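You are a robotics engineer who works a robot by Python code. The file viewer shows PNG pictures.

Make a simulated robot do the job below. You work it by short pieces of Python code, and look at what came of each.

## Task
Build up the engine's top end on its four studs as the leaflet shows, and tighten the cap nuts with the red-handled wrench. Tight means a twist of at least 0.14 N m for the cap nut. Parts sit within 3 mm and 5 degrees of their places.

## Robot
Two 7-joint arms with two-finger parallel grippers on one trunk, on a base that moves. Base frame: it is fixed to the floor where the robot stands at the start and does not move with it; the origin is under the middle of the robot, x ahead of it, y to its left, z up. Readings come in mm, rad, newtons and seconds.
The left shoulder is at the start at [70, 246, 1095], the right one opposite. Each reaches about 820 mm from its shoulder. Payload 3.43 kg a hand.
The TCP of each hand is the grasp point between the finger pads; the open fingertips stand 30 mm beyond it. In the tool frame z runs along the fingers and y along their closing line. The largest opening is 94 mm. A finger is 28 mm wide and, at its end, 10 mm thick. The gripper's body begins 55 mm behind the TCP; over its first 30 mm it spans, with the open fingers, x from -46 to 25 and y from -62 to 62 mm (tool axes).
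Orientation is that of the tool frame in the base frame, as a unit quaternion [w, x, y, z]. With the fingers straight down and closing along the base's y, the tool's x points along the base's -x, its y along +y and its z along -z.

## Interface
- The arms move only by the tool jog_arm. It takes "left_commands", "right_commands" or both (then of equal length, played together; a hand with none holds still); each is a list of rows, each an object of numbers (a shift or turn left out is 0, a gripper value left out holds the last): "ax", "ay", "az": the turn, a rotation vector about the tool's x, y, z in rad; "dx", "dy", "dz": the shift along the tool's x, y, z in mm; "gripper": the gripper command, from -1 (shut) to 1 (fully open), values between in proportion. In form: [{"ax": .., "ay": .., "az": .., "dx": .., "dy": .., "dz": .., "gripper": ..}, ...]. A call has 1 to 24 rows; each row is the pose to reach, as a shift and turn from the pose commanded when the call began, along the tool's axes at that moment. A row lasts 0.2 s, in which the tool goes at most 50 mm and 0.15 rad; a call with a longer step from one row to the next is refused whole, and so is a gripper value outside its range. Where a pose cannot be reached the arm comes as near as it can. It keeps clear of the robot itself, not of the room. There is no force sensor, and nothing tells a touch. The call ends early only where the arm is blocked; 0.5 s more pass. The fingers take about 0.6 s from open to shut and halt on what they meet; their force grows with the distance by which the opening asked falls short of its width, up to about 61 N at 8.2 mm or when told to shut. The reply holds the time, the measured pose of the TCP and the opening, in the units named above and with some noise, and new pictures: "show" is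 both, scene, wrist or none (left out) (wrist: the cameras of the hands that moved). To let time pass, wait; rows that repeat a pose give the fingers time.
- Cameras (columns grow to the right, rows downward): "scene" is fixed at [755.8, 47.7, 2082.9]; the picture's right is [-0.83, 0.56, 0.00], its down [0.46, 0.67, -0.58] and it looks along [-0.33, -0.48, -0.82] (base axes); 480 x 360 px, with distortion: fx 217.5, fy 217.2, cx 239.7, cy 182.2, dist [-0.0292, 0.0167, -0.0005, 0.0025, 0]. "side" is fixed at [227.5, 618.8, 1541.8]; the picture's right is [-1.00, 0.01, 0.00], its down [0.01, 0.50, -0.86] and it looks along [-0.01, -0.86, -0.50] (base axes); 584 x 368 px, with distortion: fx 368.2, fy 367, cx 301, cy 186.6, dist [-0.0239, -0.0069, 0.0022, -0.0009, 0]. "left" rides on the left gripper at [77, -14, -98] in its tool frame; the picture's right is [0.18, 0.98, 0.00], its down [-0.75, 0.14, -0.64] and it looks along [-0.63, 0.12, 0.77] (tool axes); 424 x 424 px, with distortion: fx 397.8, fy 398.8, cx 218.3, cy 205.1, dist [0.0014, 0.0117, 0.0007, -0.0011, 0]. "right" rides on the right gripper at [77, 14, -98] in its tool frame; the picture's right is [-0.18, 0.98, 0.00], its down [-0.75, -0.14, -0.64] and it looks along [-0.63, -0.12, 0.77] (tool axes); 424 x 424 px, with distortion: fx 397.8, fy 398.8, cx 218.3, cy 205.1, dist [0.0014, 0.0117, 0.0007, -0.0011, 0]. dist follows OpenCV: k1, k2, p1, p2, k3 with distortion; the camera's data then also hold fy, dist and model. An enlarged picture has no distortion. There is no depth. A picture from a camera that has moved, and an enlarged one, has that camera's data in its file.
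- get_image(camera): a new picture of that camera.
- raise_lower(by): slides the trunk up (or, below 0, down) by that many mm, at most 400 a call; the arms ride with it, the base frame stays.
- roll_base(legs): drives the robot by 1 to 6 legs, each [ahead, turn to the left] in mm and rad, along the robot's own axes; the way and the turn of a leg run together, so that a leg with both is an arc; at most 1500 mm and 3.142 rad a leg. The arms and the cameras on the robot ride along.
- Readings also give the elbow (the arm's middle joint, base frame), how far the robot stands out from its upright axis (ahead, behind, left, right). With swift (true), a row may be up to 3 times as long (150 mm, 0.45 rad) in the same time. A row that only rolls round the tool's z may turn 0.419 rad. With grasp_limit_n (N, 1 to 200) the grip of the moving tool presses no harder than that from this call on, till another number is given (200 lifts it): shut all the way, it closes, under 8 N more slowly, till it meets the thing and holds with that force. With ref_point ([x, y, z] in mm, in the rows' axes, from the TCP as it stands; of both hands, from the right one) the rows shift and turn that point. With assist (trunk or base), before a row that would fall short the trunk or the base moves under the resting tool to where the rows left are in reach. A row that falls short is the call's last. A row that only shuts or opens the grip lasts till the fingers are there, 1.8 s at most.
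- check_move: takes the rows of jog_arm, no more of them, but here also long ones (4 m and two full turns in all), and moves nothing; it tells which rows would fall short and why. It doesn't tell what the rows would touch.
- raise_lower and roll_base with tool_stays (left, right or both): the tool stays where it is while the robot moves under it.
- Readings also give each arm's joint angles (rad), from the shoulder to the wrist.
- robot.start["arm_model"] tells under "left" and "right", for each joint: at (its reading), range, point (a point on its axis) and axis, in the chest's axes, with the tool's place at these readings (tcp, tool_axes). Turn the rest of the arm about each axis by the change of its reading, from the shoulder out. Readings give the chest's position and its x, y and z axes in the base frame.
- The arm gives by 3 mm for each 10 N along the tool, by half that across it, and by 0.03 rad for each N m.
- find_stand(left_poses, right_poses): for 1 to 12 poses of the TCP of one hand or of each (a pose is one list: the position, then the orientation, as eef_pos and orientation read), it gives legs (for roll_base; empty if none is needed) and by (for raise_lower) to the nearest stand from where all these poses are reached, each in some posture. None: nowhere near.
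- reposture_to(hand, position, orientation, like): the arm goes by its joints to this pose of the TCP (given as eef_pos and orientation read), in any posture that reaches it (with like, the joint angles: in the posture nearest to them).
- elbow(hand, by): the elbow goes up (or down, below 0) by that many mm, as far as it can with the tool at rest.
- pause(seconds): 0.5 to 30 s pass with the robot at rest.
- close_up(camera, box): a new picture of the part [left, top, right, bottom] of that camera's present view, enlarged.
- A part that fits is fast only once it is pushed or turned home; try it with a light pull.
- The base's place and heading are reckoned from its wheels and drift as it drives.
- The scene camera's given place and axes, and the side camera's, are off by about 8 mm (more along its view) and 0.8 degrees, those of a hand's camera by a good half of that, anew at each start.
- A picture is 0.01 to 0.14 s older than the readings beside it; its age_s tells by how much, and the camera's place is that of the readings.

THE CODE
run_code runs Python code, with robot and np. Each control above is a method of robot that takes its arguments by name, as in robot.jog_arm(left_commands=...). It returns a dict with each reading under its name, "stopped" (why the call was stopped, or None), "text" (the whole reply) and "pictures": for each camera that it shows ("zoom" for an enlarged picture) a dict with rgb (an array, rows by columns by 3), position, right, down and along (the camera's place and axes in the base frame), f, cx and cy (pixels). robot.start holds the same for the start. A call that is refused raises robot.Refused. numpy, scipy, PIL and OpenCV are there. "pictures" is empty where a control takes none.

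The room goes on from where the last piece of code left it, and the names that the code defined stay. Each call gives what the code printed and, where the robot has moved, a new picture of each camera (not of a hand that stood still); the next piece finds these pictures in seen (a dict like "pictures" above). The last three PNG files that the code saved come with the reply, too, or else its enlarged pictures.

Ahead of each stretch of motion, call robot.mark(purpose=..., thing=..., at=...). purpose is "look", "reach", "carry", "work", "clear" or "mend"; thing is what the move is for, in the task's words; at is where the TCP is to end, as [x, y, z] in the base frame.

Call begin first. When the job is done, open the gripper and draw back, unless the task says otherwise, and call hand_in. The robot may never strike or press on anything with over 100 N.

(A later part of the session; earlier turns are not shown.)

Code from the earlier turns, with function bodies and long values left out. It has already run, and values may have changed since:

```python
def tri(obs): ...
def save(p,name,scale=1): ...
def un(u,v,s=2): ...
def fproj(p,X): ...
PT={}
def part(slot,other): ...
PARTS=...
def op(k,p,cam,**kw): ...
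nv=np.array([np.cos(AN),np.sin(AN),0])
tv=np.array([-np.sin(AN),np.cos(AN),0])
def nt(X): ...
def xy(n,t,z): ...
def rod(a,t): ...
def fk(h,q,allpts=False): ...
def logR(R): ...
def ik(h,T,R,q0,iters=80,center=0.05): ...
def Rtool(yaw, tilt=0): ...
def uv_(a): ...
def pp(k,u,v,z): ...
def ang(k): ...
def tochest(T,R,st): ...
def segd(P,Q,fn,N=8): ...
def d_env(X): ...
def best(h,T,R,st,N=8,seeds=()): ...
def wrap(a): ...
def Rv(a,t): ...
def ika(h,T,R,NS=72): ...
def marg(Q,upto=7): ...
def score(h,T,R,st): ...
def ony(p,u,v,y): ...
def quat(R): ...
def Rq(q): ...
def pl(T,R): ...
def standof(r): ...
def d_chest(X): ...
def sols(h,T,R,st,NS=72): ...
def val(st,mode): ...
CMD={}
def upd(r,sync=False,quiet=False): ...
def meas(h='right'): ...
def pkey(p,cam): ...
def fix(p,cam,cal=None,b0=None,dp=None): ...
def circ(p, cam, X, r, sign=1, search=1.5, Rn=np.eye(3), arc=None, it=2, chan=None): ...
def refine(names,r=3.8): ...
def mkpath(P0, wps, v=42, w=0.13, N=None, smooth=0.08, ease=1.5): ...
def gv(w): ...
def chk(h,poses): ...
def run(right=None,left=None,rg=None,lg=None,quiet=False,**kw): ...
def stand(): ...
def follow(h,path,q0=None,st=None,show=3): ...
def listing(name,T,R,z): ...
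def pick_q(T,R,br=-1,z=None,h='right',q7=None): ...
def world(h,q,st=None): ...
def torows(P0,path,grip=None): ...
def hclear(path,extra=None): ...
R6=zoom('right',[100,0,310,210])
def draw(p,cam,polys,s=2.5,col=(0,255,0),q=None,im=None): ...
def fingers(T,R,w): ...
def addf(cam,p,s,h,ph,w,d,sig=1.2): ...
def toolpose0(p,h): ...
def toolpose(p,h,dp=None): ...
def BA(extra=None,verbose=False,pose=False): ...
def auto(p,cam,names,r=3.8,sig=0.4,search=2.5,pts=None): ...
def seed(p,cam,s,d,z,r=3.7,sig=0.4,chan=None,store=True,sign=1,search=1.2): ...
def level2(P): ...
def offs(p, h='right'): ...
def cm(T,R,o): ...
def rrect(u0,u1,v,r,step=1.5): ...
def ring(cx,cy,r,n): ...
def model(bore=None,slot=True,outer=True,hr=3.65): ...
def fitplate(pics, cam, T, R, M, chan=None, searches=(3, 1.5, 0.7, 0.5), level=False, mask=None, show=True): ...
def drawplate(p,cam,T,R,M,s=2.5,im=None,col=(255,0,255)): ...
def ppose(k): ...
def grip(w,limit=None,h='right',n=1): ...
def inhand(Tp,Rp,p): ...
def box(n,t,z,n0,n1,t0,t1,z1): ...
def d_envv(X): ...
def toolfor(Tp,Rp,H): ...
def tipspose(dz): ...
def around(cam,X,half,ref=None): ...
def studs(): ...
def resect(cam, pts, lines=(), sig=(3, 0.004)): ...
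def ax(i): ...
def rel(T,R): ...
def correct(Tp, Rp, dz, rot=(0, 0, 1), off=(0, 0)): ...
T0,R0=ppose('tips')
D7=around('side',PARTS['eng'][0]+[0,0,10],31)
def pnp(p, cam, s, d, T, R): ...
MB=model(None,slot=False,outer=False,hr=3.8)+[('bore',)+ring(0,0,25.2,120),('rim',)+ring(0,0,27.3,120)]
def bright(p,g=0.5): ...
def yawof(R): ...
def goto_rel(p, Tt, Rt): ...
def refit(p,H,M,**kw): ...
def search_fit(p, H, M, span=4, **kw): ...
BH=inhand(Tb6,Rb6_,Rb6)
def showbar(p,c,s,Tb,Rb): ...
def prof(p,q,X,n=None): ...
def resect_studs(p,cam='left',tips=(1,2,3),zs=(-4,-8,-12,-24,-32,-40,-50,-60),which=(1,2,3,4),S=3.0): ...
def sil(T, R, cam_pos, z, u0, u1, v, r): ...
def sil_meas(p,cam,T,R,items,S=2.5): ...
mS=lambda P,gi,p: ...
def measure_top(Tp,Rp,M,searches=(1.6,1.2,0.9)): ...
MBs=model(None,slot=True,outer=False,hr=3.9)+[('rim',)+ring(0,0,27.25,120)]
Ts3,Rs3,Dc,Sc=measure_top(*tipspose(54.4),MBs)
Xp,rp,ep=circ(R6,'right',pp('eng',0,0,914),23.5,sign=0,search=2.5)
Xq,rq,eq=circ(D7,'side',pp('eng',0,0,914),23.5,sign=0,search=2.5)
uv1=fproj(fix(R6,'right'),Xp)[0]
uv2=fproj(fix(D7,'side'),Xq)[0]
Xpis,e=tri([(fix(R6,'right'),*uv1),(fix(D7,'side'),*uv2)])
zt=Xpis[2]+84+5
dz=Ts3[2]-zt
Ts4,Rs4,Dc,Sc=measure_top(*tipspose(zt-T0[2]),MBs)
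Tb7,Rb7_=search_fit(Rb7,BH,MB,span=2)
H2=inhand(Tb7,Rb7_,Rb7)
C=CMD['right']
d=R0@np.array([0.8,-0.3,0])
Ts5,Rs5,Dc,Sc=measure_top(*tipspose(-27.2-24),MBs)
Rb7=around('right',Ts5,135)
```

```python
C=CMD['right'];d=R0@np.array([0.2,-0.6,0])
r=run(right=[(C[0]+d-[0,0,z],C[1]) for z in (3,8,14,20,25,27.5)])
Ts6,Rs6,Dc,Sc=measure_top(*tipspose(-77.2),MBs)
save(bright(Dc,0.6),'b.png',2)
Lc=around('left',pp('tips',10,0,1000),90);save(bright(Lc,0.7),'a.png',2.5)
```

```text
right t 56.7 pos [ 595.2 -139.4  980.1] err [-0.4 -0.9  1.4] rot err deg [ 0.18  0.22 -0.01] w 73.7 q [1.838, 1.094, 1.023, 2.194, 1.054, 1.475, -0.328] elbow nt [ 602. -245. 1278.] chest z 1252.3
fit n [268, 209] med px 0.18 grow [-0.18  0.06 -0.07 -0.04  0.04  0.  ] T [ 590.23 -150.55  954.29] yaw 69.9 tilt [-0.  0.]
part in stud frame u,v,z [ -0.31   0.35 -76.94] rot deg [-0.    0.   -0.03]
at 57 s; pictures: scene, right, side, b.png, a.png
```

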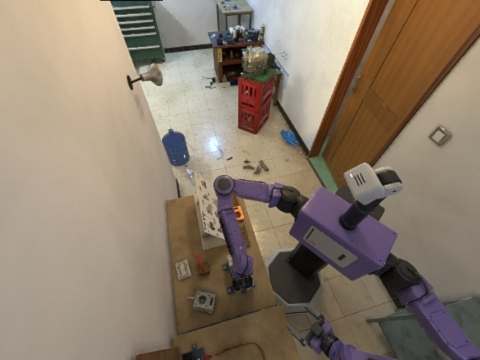

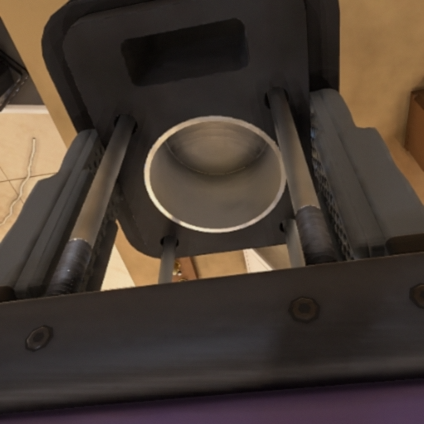

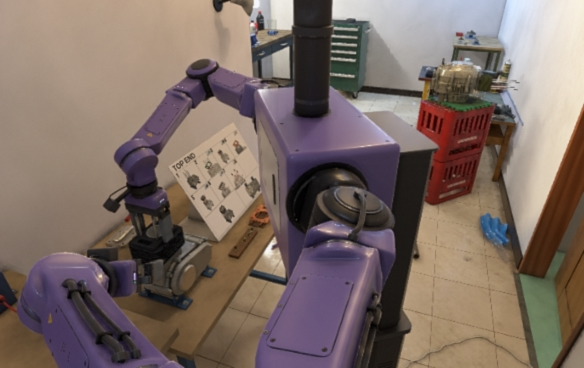

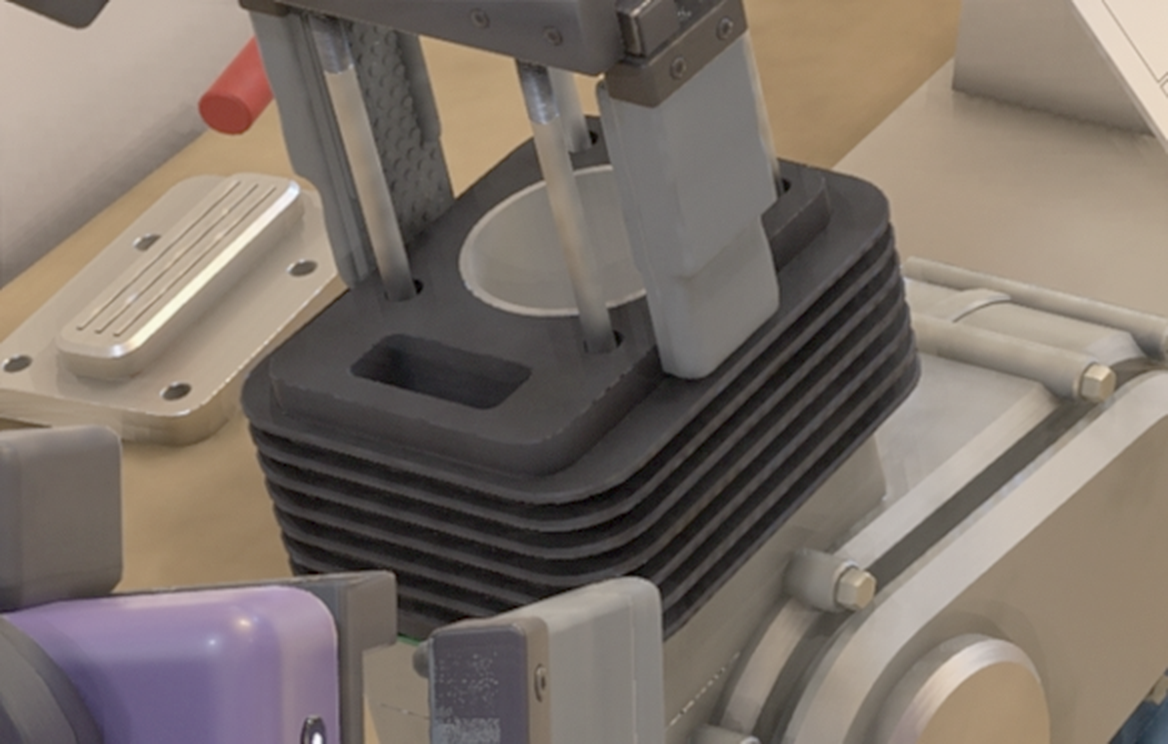

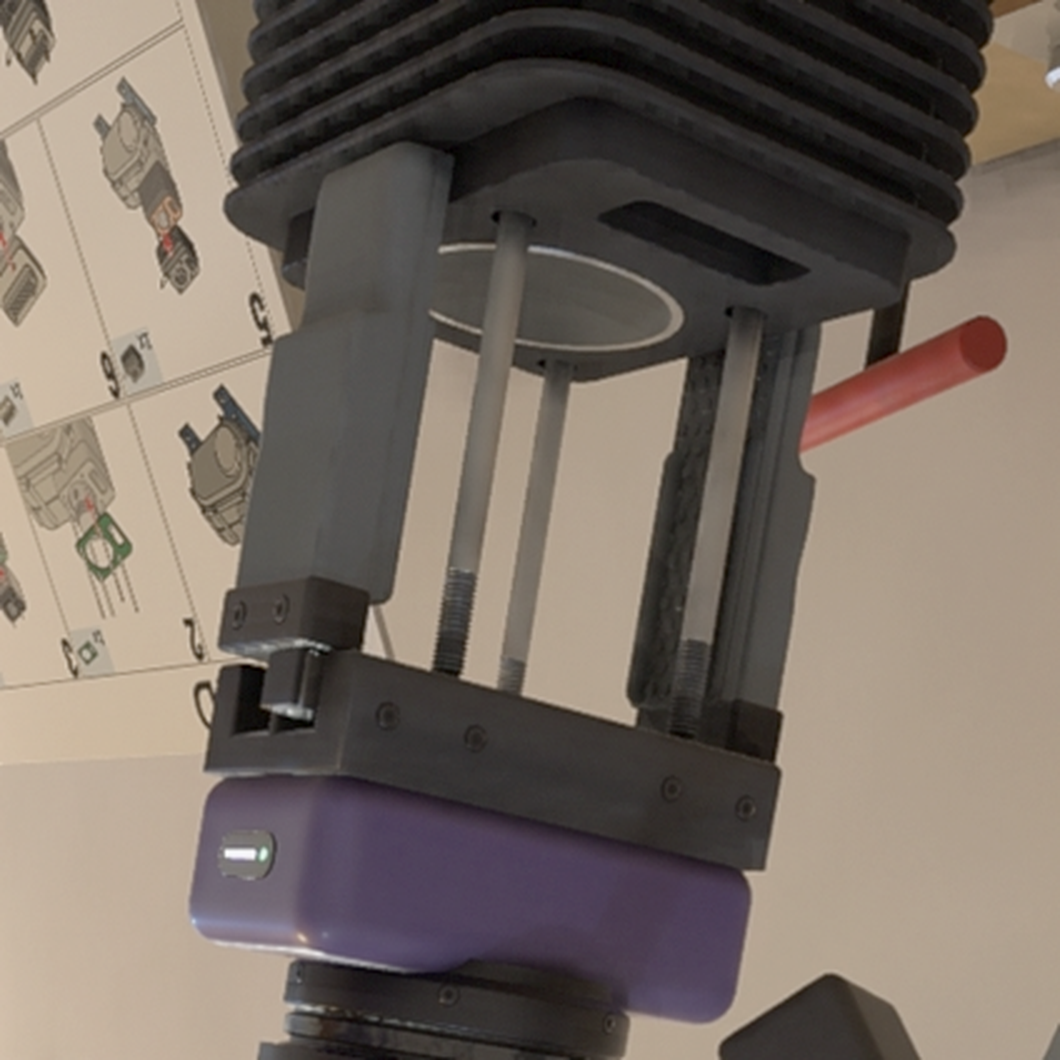

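```python
robot.mark(purpose='clear',thing='cylinder barrel',at=(CMD['right'][0]+[0,0,100]).tolist())
r=grip(94)
Ts7,Rs7,Dc,Sc=measure_top(*tipspose(-77.2),MBs)
_old2=d_envv
STACK=[954]
def d_envv(X):
    n=X@nv;t=X@tv;z=X[...,2]
    return np.minimum(_old2(X),box(n,t,z,557,657,10,135,STACK[0]))
C=CMD['right'];oz=PARTS['org'][0][2]
Ro=Rtool(ang('org')+180);Opre=(pp('org',11,0,oz+29+60),Ro);Oat=(pp('org',11,0,oz+29),Ro)
pth=mkpath(C,[(C[0]+[0,0,105],C[1]),(xy(640,-60,1090),Ro),(xy(625,-200,980),Ro),(xy(535,-335,880),Ro),Opre],v=42);print(len(pth),hclear(pth));q=follow('right',pth,show=4)
Oh=(pp('tips',11,0,1031+15+29),Rtool(-110))
back=mkpath(Oat,[(Oat[0]+[0,0,50],Rtool(66)),(xy(560,-300,890),Rtool(30)),(xy(625,-190,990),Rtool(-20)),(xy(640,-60,1105),Rtool(-70)),(Oh[0]+[0,0,30],Rtool(-105)),Oh],w=0.145,ease=1.3);print(len(back),hclear(back));q=follow('right',back,q,show=4)
print(chk('right',pth[2::3]+[Opre,Oat]+back[1::2]+[(pp('tips',11,0,990),Rtool(-110))]))
```

```text
right t 58.2 pos [ 594.  -140.5  981.2] err [-1.6 -2.   2.5] rot err deg [0.15 0.06 0.15] w 93.9 q [1.836, 1.096, 1.023, 2.19, 1.056, 1.471, -0.332] elbow nt [ 602. -245. 1278.] chest z 1252.2
fit n [273, 205] med px 0.18 grow [-0.34  0.04  0.01  0.11  0.04 -0.04] T [ 590.63 -150.61  953.8 ] yaw 70.31 tilt [0. 0.]
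part in stud frame u,v,z [ -0.23  -0.05 -77.43] rot deg [-0.    0.    0.38]
18 [10. 26. 26. 29. 28. 48. 79. 88. 59. 39. 32. 33. 38. 44. 49. 53. 55. 55.]
0 [ 1.86  1.1   1.04  2.2   1.07  1.51 -0.35] m 0.32 c 111 dq 0.04 elbow [ 602. -249. 1281.]
4 [ 2.07  1.4   1.14  2.29  1.06  1.89 -0.72] m 0.22 c 203 dq 0.15 elbow [ 554. -321. 1277.]
8 [ 2.12  2.    1.01  2.36  0.67  2.09 -1.28] m 0.15 c 198 dq 0.14 elbow [ 428. -396. 1188.]
12 [ 1.72  2.38  1.07  2.32  0.73  1.63 -1.46] m 0.19 c 161 dq 0.24 elbow [ 305. -412. 1210.]
16 [ 1.16  2.32  0.97  2.11  1.12  0.77 -1.36] m 0.24 c 171 dq 0.11 elbow [ 323. -411. 1309.]
17 [ 1.16  2.31  0.94  2.08  1.13  0.72 -1.37] m 0.26 c 172 dq 0.04 elbow [ 325. -412. 1306.]
24 [30. 44. 45. 43. 42. 42. 44. 47. 51. 56. 62. 69. 80. 94. 98. 80. 67. 63. 59. 55. 48. 45. 36. 29.]
0 [ 1.29  2.2   0.76  1.96  1.07  0.64 -1.25] m 0.37 c 152 dq 0.17 elbow [ 349. -416. 1275.]
4 [ 1.25  2.32  1.05  2.19  1.01  0.97 -0.79] m 0.25 c 161 dq 0.16 elbow [ 322. -414. 1295.]
8 [ 1.36  2.26  1.24  2.32  0.95  1.33 -0.16] m 0.19 c 158 dq 0.15 elbow [ 340. -416. 1276.]
12 [1.47 2.06 1.44 2.36 0.95 1.65 0.49] m 0.16 c 186 dq 0.17 elbow [ 397. -411. 1260.]
16 [1.62 1.77 1.58 2.34 0.95 1.98 1.18] m 0.17 c 208 dq 0.18 elbow [ 476. -383. 1251.]
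20 [2.08 1.35 1.18 2.27 1.1  1.93 2.12] m 0.24 c 200 dq 0.26 elbow [ 563. -310. 1287.]
23 [1.99 1.15 1.17 2.22 1.15 1.75 2.65] m 0.29 c 187 dq 0.08 elbow [ 593. -262. 1300.]
every row is in reach
at 58 s; pictures: scene, right, side, 209_zoom.png, 211_zoom.png
```

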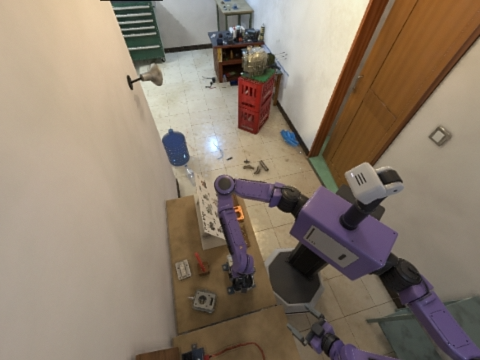

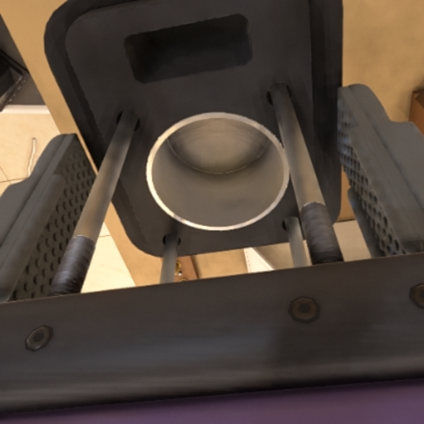

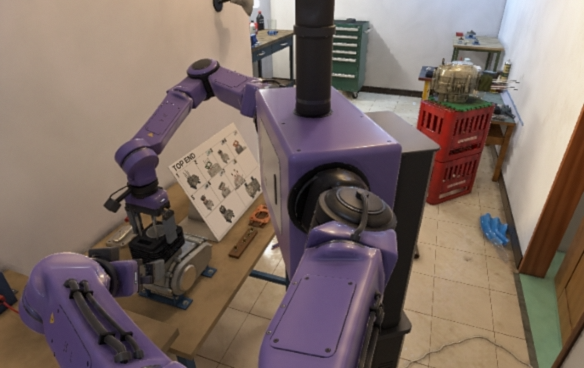

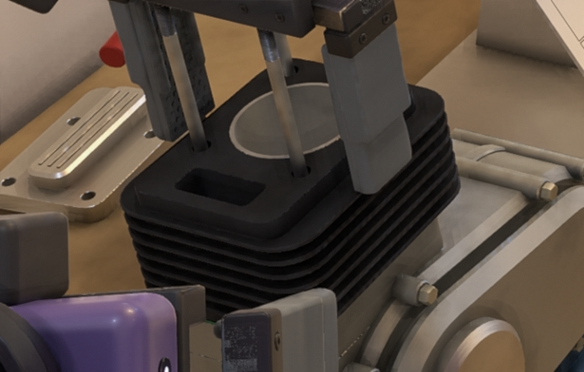

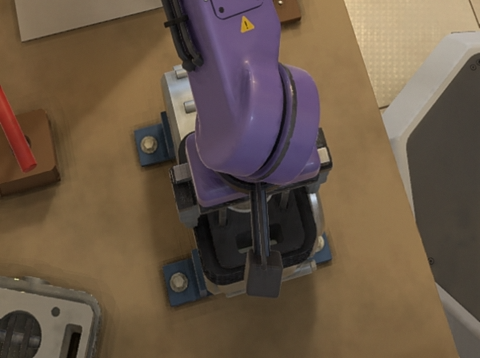

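```python
pth=mkpath(C,[(C[0]+[0,0,115],C[1]),(xy(640,-60,1100),Ro),(xy(622,-200,985),Ro),(xy(535,-335,880),Ro),Opre],v=42);print(len(pth),hclear(pth))
t=chk('right',pth);print(t)
robot.mark(purpose='reach',thing='orange head gasket',at=Oat[0].tolist())
if t.startswith('every'): r=run(right=pth)
Ro1=around('right',pp('org',11,0,oz),125)
MO=model(25.4,hr=3.55)
To,Rorg=ppose('org');To1,Ro1_=search_fit(Ro1,inhand(To,Rorg,Ro1),MO);print(To1-To)
save(drawplate(Ro1,'right',To1,Ro1_,MO,col=(0,255,255)),'a.png')
```

```text
18 [11. 26. 28. 36. 37. 51. 78. 95. 66. 45. 37. 37. 41. 45. 50. 54. 55. 55.]
every row is in reach
right t 62.4 pos [ 356.8 -521.5  839.2] err [ 1.9 -2.3 -1.2] rot err deg [-0.13  0.19 -0.05] w 93.9 q [1.375, 2.412, 0.869, 2.07, 1.005, 0.911, -1.482] elbow nt [ 289. -414. 1272.] chest z 1253.1
fit n [418] med px 0.07 grow [ 0.07  0.09  0.   -0.08  0.19 -0.01 -0.17] T [ 361.22 -506.38  752.31] yaw -110.08 tilt [ 0.06 -0.08]
[2.546 2.498 0.928]
at 62 s; pictures: scene, right, side, a.png
```

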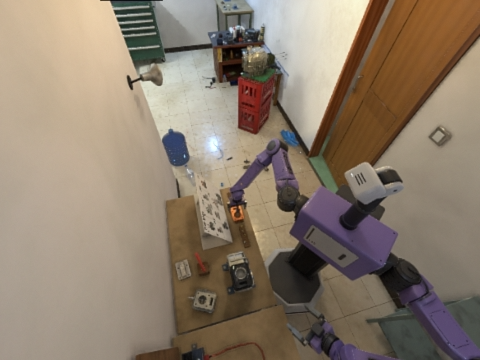

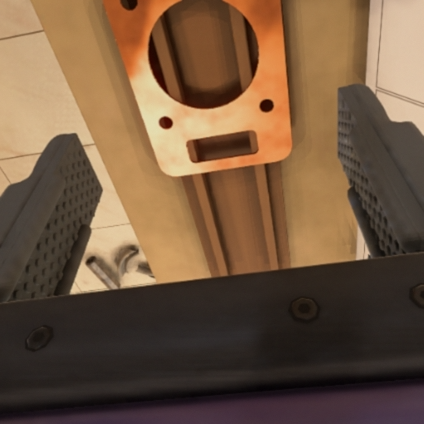

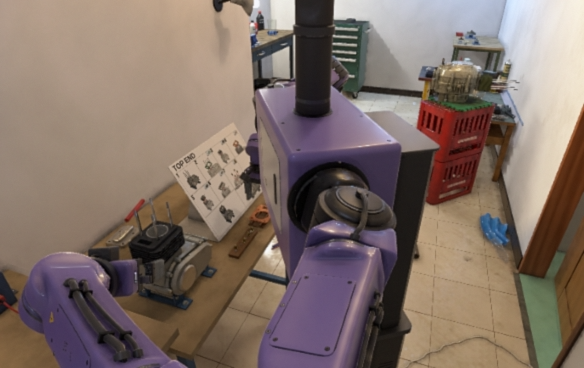

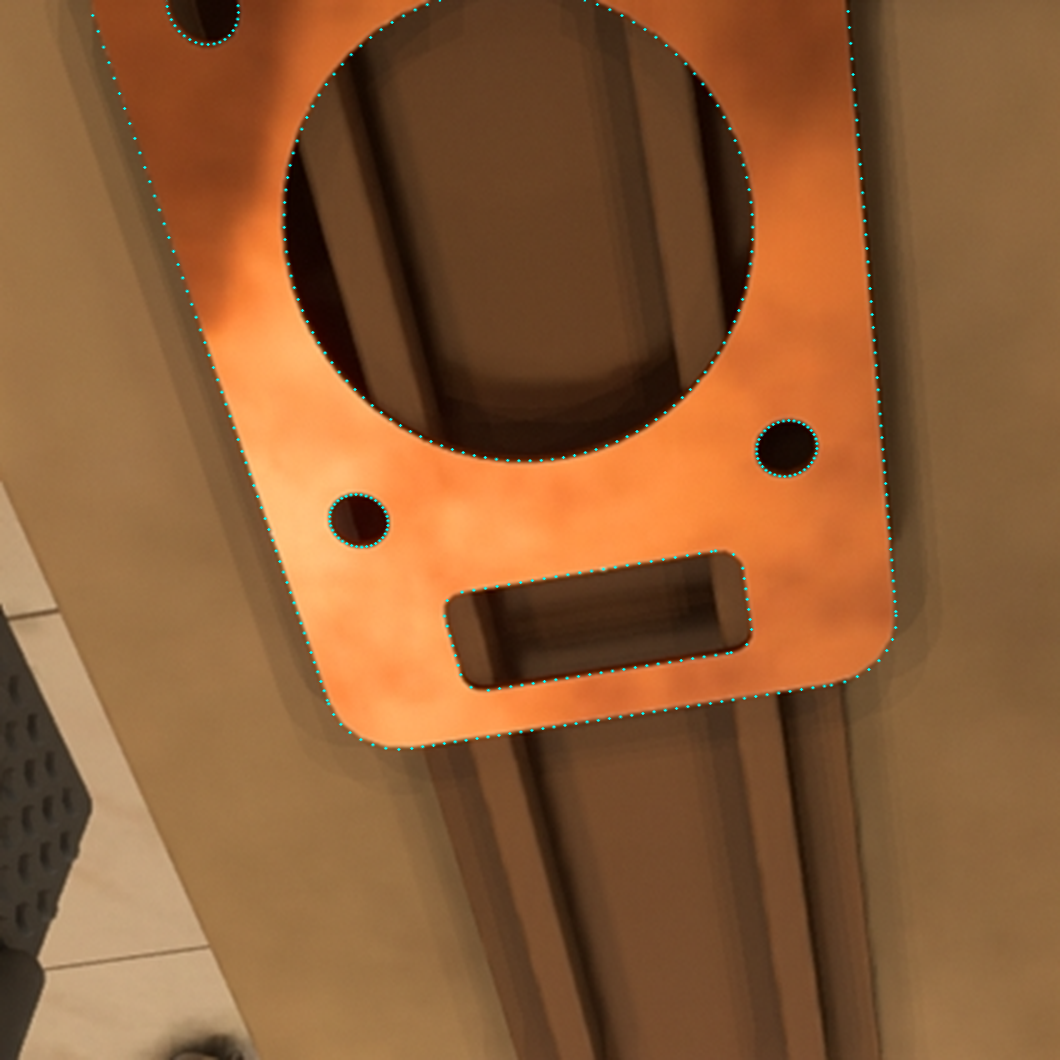

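```python
Oat=goto_rel(Ro1,To1+Ro1_@[12,0,28],Rtool(yawof(Ro1_)+180))
r=run(right=mkpath(CMD['right'],[Oat],v=18))
Ro2=around('right',To1+Ro1_@[10,0,0],140);T,R=toolpose(Ro2,'right')
To2,Ro2_=search_fit(Ro2,inhand(To1,Ro1_,Ro2),MO)
print('TCP in part',Ro2_.T@(T-To2),np.degrees(logR(Ro2_.T@R@Rtool(180).T)))
save(drawplate(Ro2,'right',To2,Ro2_,MO,col=(0,255,255)),'a.png')
```

```text
right t 63.9 pos [ 354.8 -518.1  780.8] err [ 0.4 -1.6 -0.9] rot err deg [-0.03 -0.05 -0.16] w 93.9 q [1.433, 2.285, 0.7, 1.957, 0.993, 0.744, -1.353] elbow nt [ 322. -418. 1247.] chest z 1243.7
fit n [507] med px 0.12 grow [ 0.08  0.09  0.07  0.11  0.2   0.   -0.15] T [ 360.16 -506.15  752.15] yaw -110.12 tilt [-0.11 -0.1 ]
TCP in part [12.605 -2.596 29.977] [ 0.27   0.032 -0.25 ]
at 64 s; pictures: scene, right, side, a.png
```

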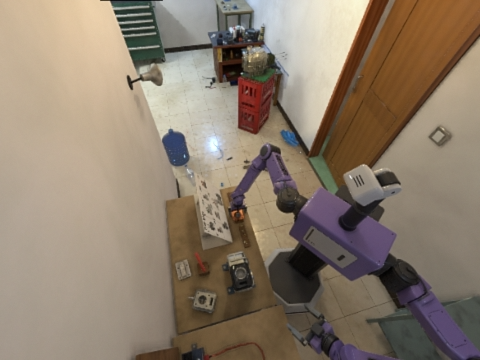

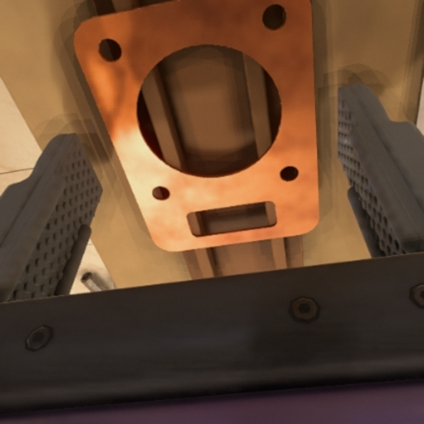

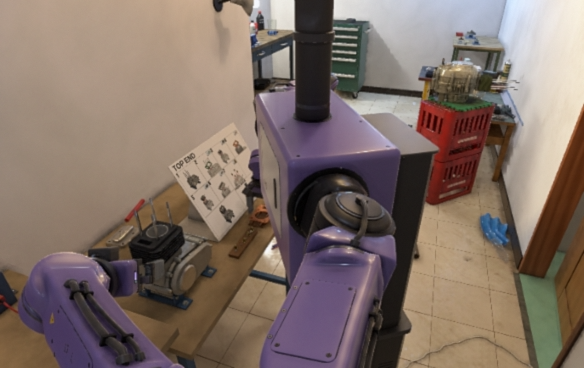

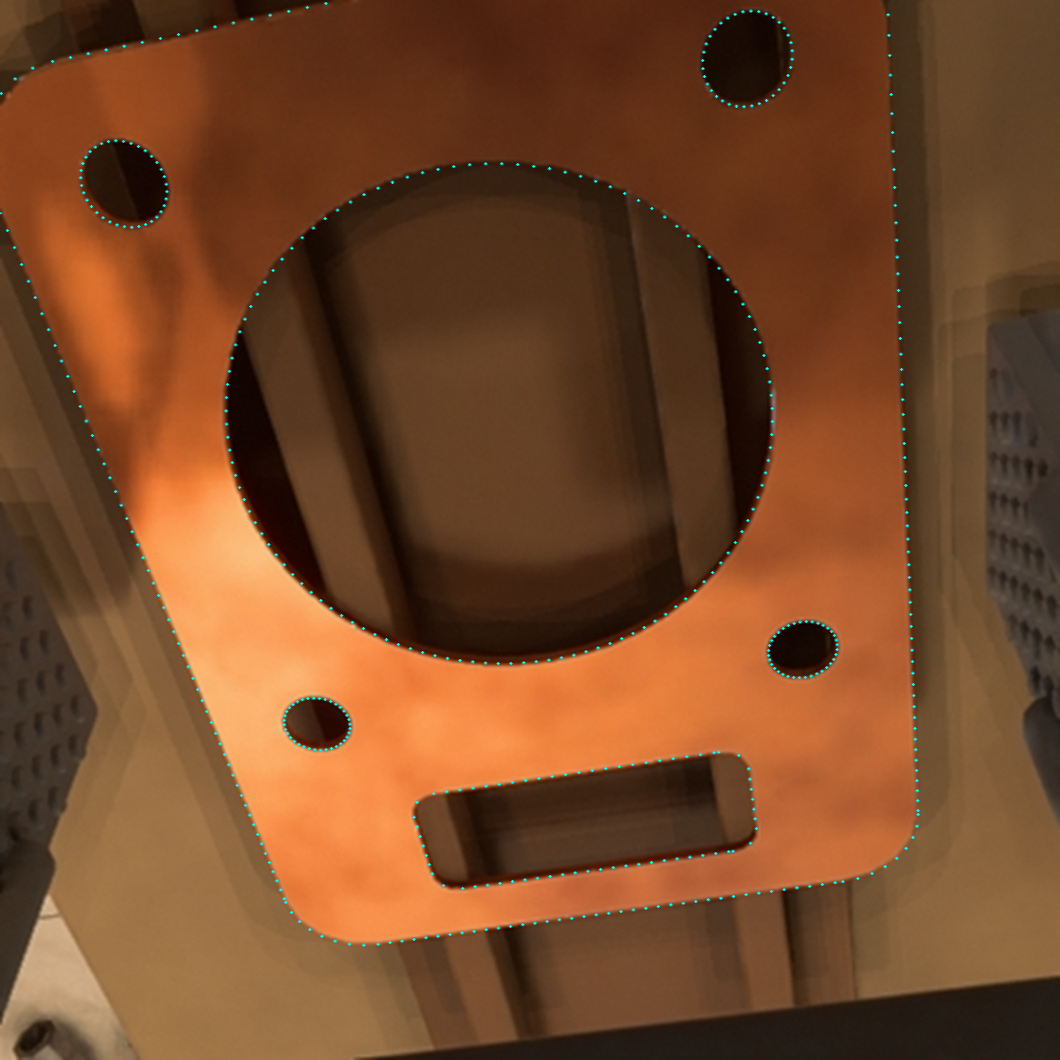

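```python
C=CMD['right'];c2=(C[0]+Ro2_@np.array([0,2.4,-2.4]),C[1])
r=run(right=[c2,c2,c2],rg=[None,None,-1],grasp_limit_n=30)
Ro3=around('right',To1+Ro1_@[10,0,0],140);T,R=toolpose(Ro3,'right')
To3,Ro3_=search_fit(Ro3,(np.array([12.6,0,27.6]),Rtool(180).T),MO)
print('TCP in part',Ro3_.T@(T-To3),np.degrees(logR(Ro3_.T@R@Rtool(180).T)))
save(drawplate(Ro3,'right',To3,Ro3_,MO,col=(0,255,255)),'a.png')
OH=inhand(To3,Ro3_,Ro3);oext=OH[0]+np.array([[u,v,0] for u in(-39,12,63) for v in(-37,0,37)])@OH[1].T
Ohov=toolfor(*tipspose(13),OH);C=CMD['right']
back=mkpath(C,[(C[0]+[0,0,50],Rtool(66)),(xy(555,-300,895),Rtool(30)),(xy(620,-190,995),Rtool(-20)),(xy(640,-70,1112),Rtool(-70)),(Ohov[0]+[0,0,35],Rtool(-105)),Ohov],w=0.147,ease=1.3,v=45);print(len(back),hclear(back,oext));print(chk('right',back))
```

```text
right t 65.5 pos [ 357.  -518.5  780.7] err [ 0.3 -1.2  1.4] rot err deg [-0.03 -0.05 -0.16] w 73.1 q [1.443, 2.274, 0.691, 1.946, 0.997, 0.742, -1.351] elbow nt [ 323. -417. 1242.] chest z 1243.7
fit n [505] med px 0.14 grow [ 0.09  0.09  0.05  0.08  0.17 -0.01 -0.17] T [ 361.51 -506.56  752.4 ] yaw -110.12 tilt [-0.  -0.1]
TCP in part [12.467 -0.257 27.547] [ 0.321  0.056 -0.135]
24 [30. 40. 46. 46. 46. 42. 40. 39. 38. 39. 41. 46. 51. 60. 72. 82. 65. 57. 52. 51. 50. 45. 25. 13.]
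every row is in reach
at 66 s; pictures: scene, right, side, a.png
```

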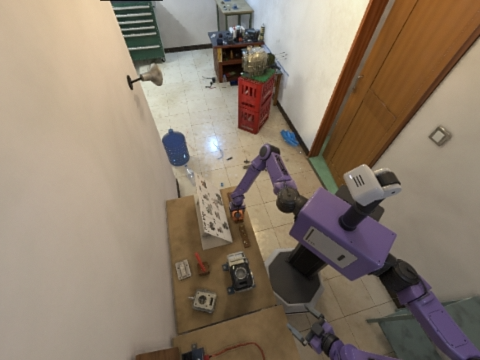

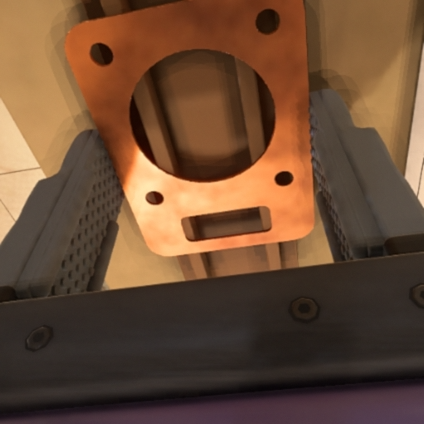

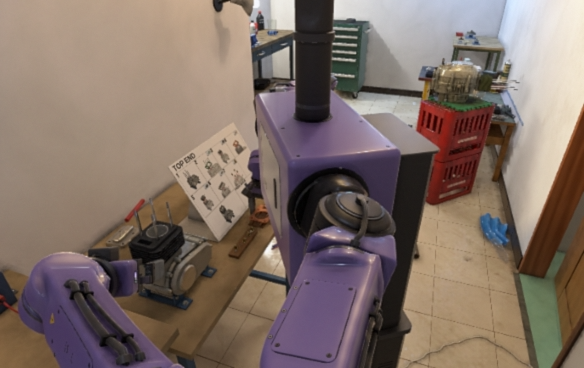

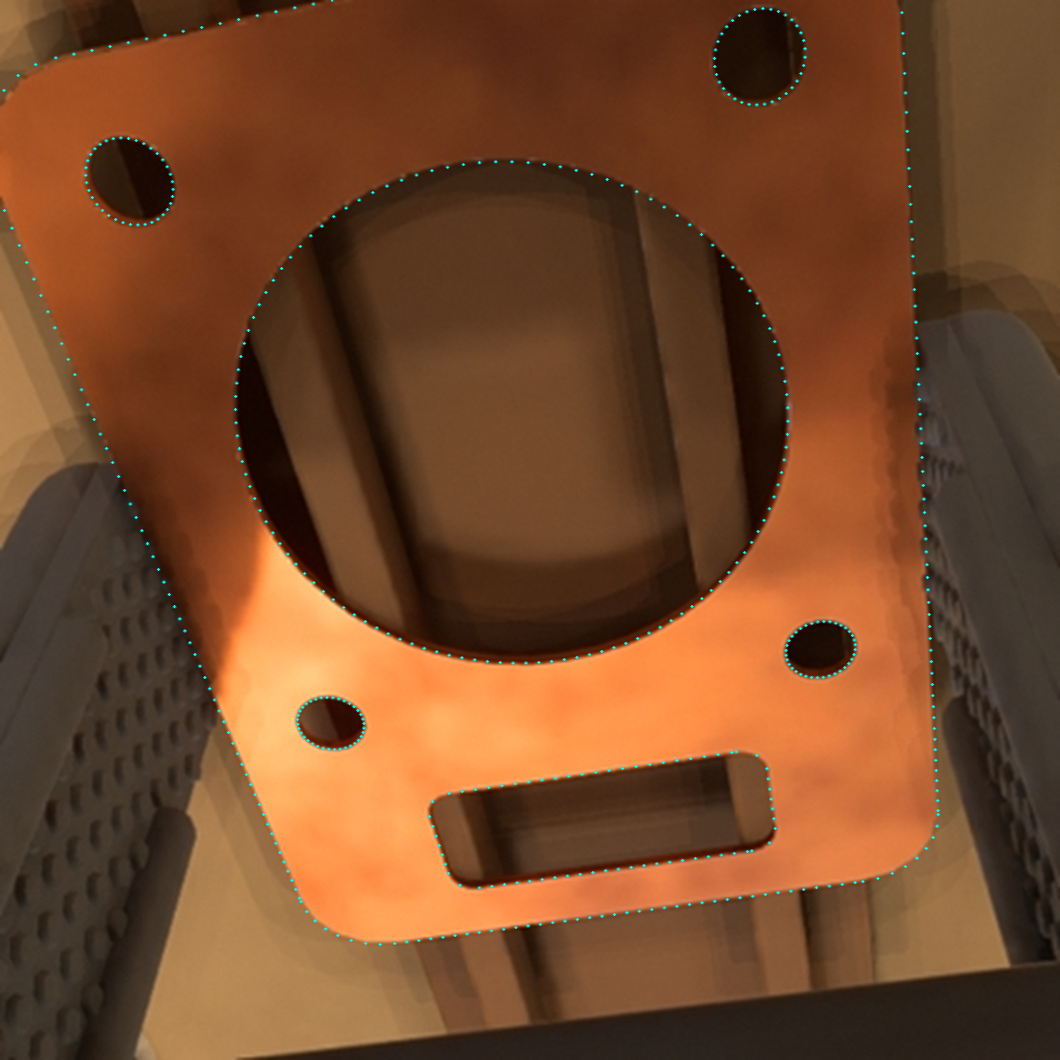

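```python
robot.mark(purpose='carry',thing='orange head gasket',at=toolfor(*tipspose(-70),OH)[0].tolist())
r=run(right=back)
Ro4=around('right',T0+[0,0,13]+10*tv,140)
To4,Ro4_=search_fit(Ro4,OH,MO,span=1.2);OH=inhand(To4,Ro4_,Ro4);print(OH[0]);rel(To4,Ro4_)
save(drawplate(Ro4,'right',To4,Ro4_,MO,im=draw(Ro4,'right',studs()),col=(0,255,255)),'a.png')
Lc=around('left',pp('tips',10,0,1036),70);resect_studs(Lc,zs=(-6,-10,-14,-24,-32,-40),tips=(2,3))
Dc=around('side',pp('tips',10,0,1036),31)
save(drawplate(Lc,'left',To4,Ro4_,MO,im=draw(Lc,'left',studs()),col=(0,255,255)),'b.png')
save(drawplate(Dc,'side',To4,Ro4_,MO,2,im=draw(Dc,'side',studs(),2),col=(0,255,255)),'c.png')
```

```text
right t 70.8 pos [ 594.8 -139.2 1070.5] err [-0.4 -0.4 -1.3] rot err deg [-0.29  0.22 -0.25] w 73.2 q [1.669, 1.168, 1.518, 2.215, 1.005, 1.93, 2.583] elbow nt [ 598. -259. 1255.] chest z 1245.0
fit n [495] med px 0.2 grow [ 0.19  0.14 -0.05  0.07  0.16 -0.05 -0.17] T [ 590.11 -151.05 1043.73] yaw 69.72 tilt [0.13 0.24]
[12.651  0.083 27.568]
part in stud frame u,v,z [-0.83  0.29 12.5 ] rot deg [ 0.04  0.27 -0.21]
resect left [-1.2   2.25 -1.21] [ 0.05  0.03 -0.06] res 0.68
resect left [-1.21  2.25 -1.33] [ 0.02  0.06 -0.05] res 0.42
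at 71 s; pictures: scene, right, side, a.png, b.png, c.png
```

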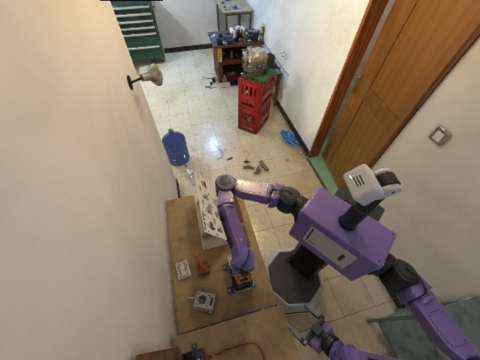

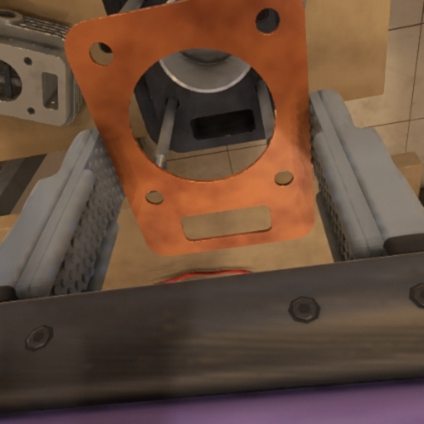

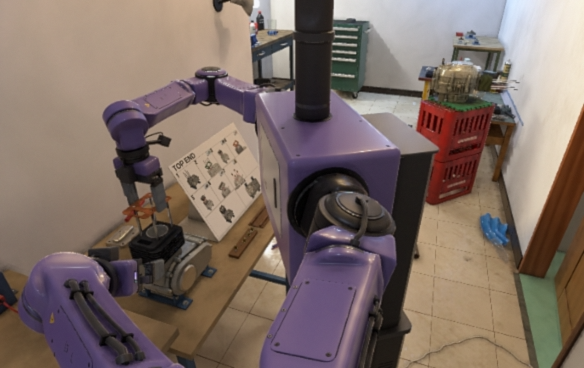

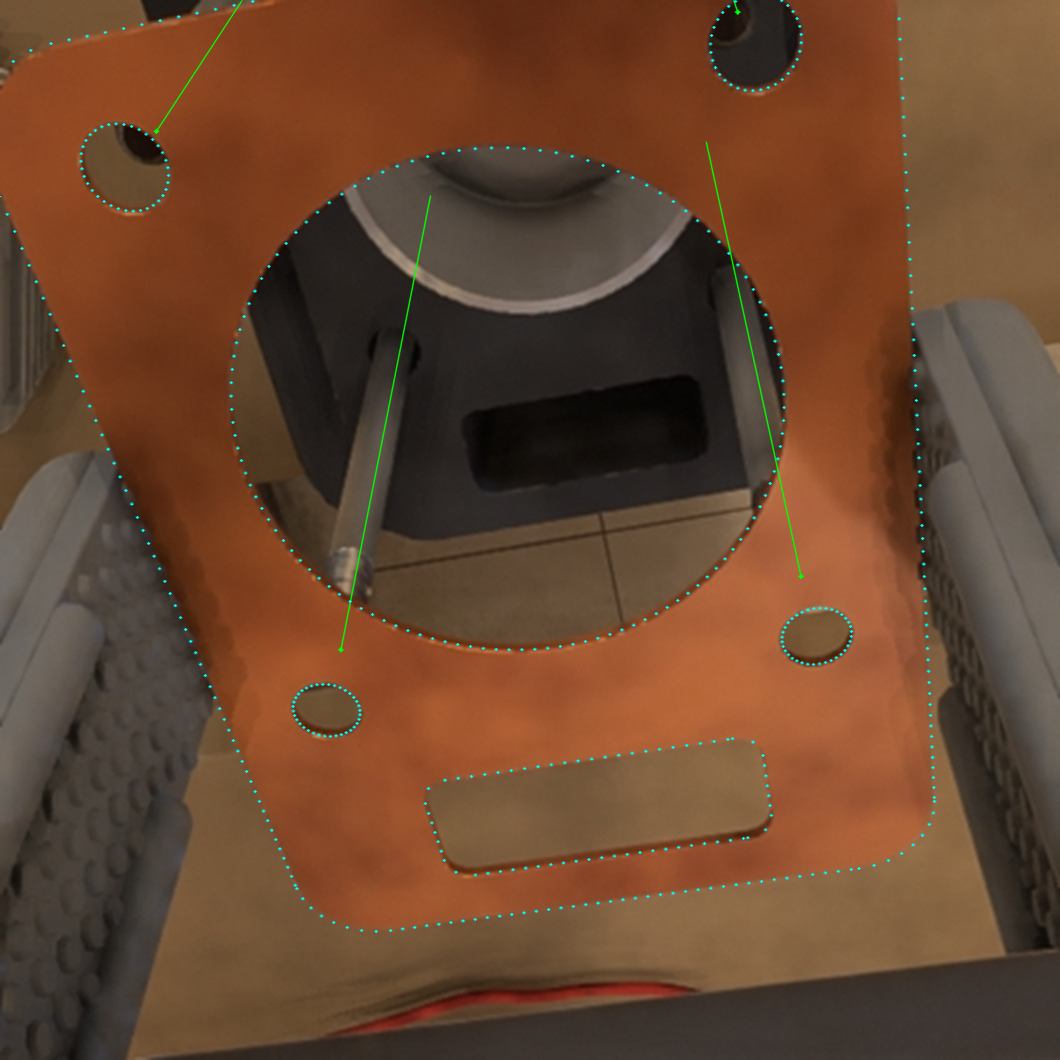

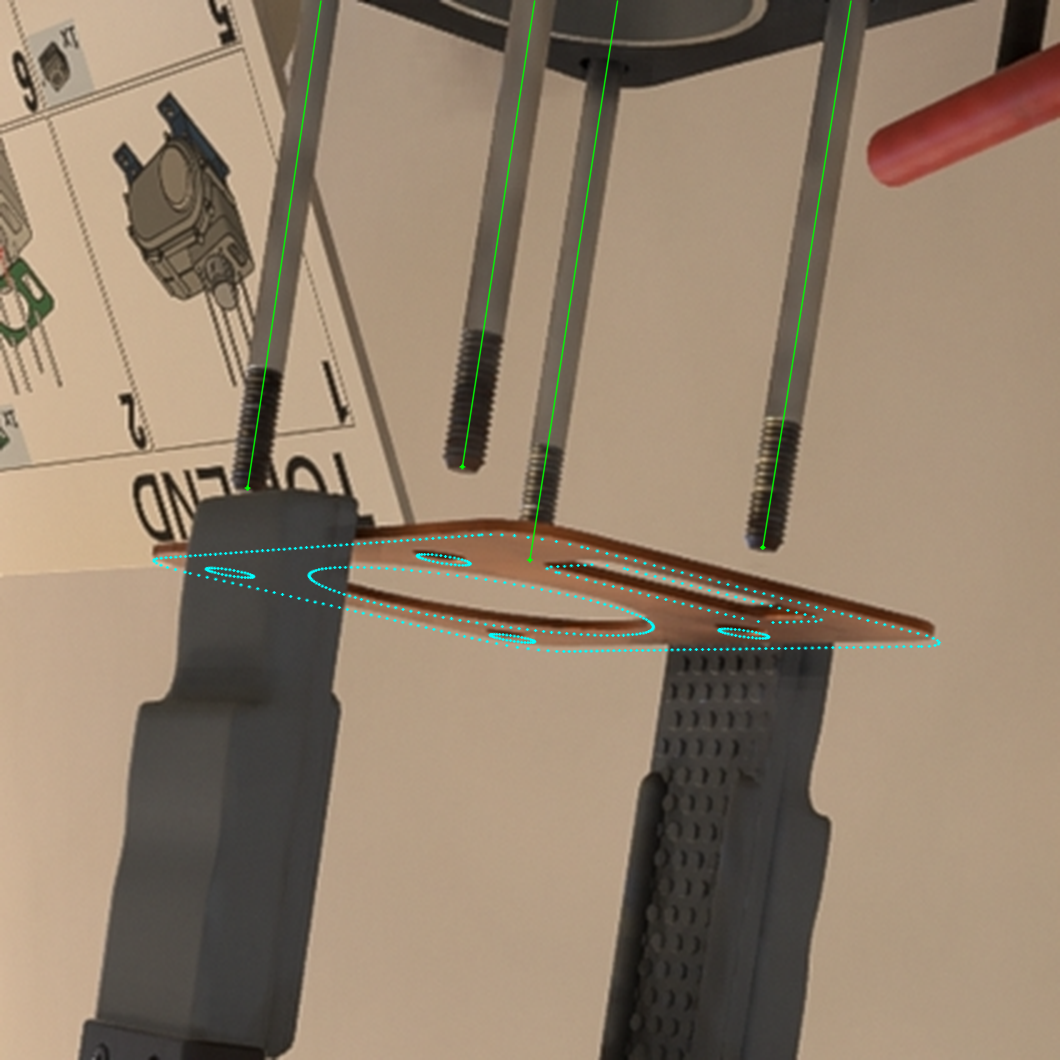

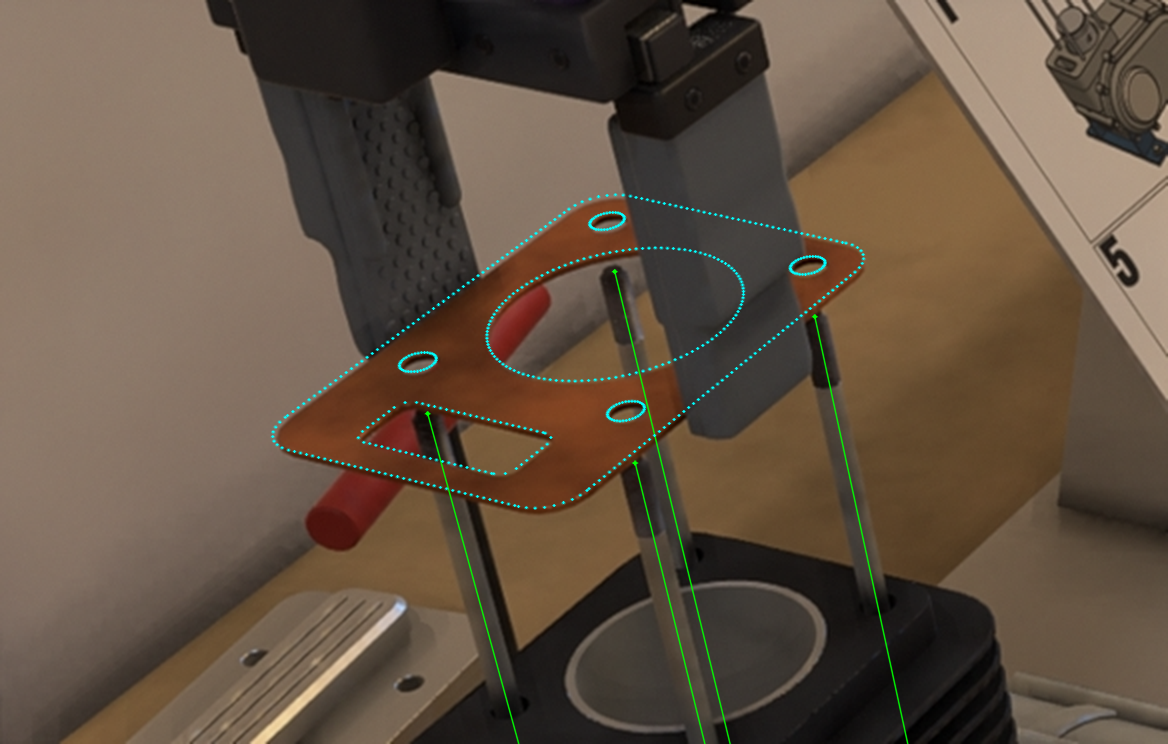

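```python
resect('right',[(Ro4,PT['t3'],*un(728,17,2.5),1),(Ro4,PT['t4'],*un(146,137,2.5),1.2)],[(Ro4,*ax(2),*un(351,565,2.5),0.7),(Ro4,*ax(2),*un(394,360,2.5),0.7),(Ro4,*ax(1),*un(739,320,2.5),0.9)],sig=(2,0.003))
T,R=toolpose(Ro4,'right');To4,Ro4_=T+R@OH[0],R@OH[1];rel(To4,Ro4_)
MOs=model(25.5,hr=3.6,outer=False)
Tx,Rx,_,_=measure_top(To4,Ro4_,MOs,searches=(1.2,0.9))
save(drawplate(Lc,'left',To4,Ro4_,MO,im=draw(Lc,'left',studs()),col=(0,255,255)),'b.png')
```

```text
resect right [-0.9   0.23 -0.56] [-0.03 -0.01 -0.02] res [ 0.   0.1  0.1 -0.2 -0.3  0.4  0. ]
part in stud frame u,v,z [-0.97  1.13 11.92] rot deg [ 0.02  0.29 -0.23]
fit n [298, 227] med px 0.16 grow [ 0.02 -0.17  0.02 -0.04  0.07 -0.1 ] T [ 589.48 -150.65 1043.35] yaw 69.72 tilt [0.27 0.09]
part in stud frame u,v,z [-0.67  1.01 12.12] rot deg [ 0.22  0.18 -0.21]
at 71 s; pictures: b.png
```

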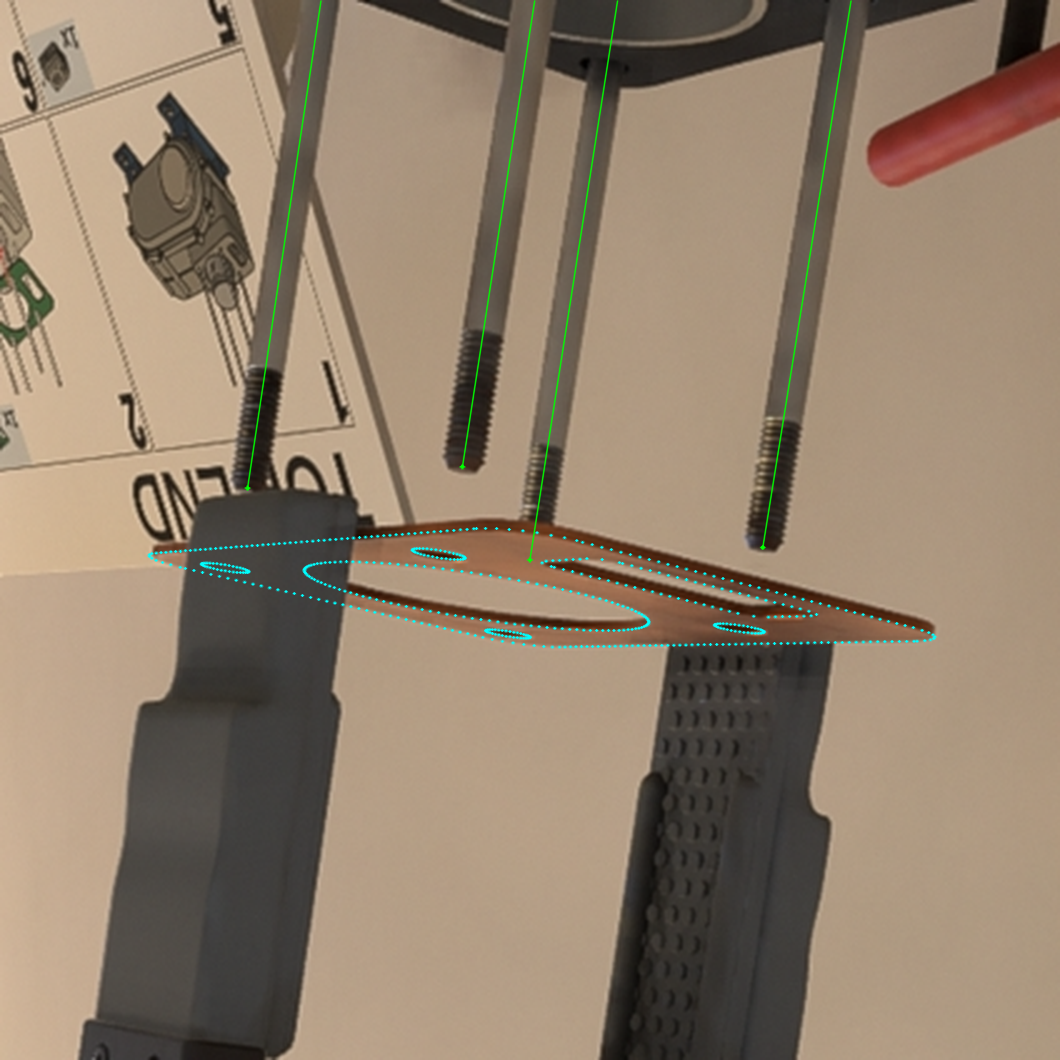

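```python
Tm=(To4+Tx)/2
tgt=correct(Tm,Rx,3.8,rot=(0.5,0.5,1))
r=run(right=mkpath(CMD['right'],[tgt],N=2))
Tx,Rx,Dc,_=measure_top(*tipspose(3.8),MOs,searches=(1.6,1.2,0.9))
Ro5=around('right',T0+[0,0,4]+5*tv,140);save(Ro5,'a.png',2.5)
```

```text
right t 71.6 pos [ 596.5 -138.3 1064.3] err [0.1 0.1 0.7] rot err deg [-0.05  0.13  0.21] w 73.2 q [1.651, 1.169, 1.513, 2.213, 1.0, 1.901, 2.585] elbow nt [ 598. -262. 1254.] chest z 1244.9
fit n [298, 226] med px 0.17 grow [-0.   -0.16 -0.05 -0.   -0.02 -0.11] T [ 591.61 -149.68 1035.39] yaw 70.25 tilt [ 0.   -0.24]
part in stud frame u,v,z [ 0.98 -0.65  4.16] rot deg [ 0.08 -0.23  0.32]
at 72 s; pictures: scene, right, side, a.png
```

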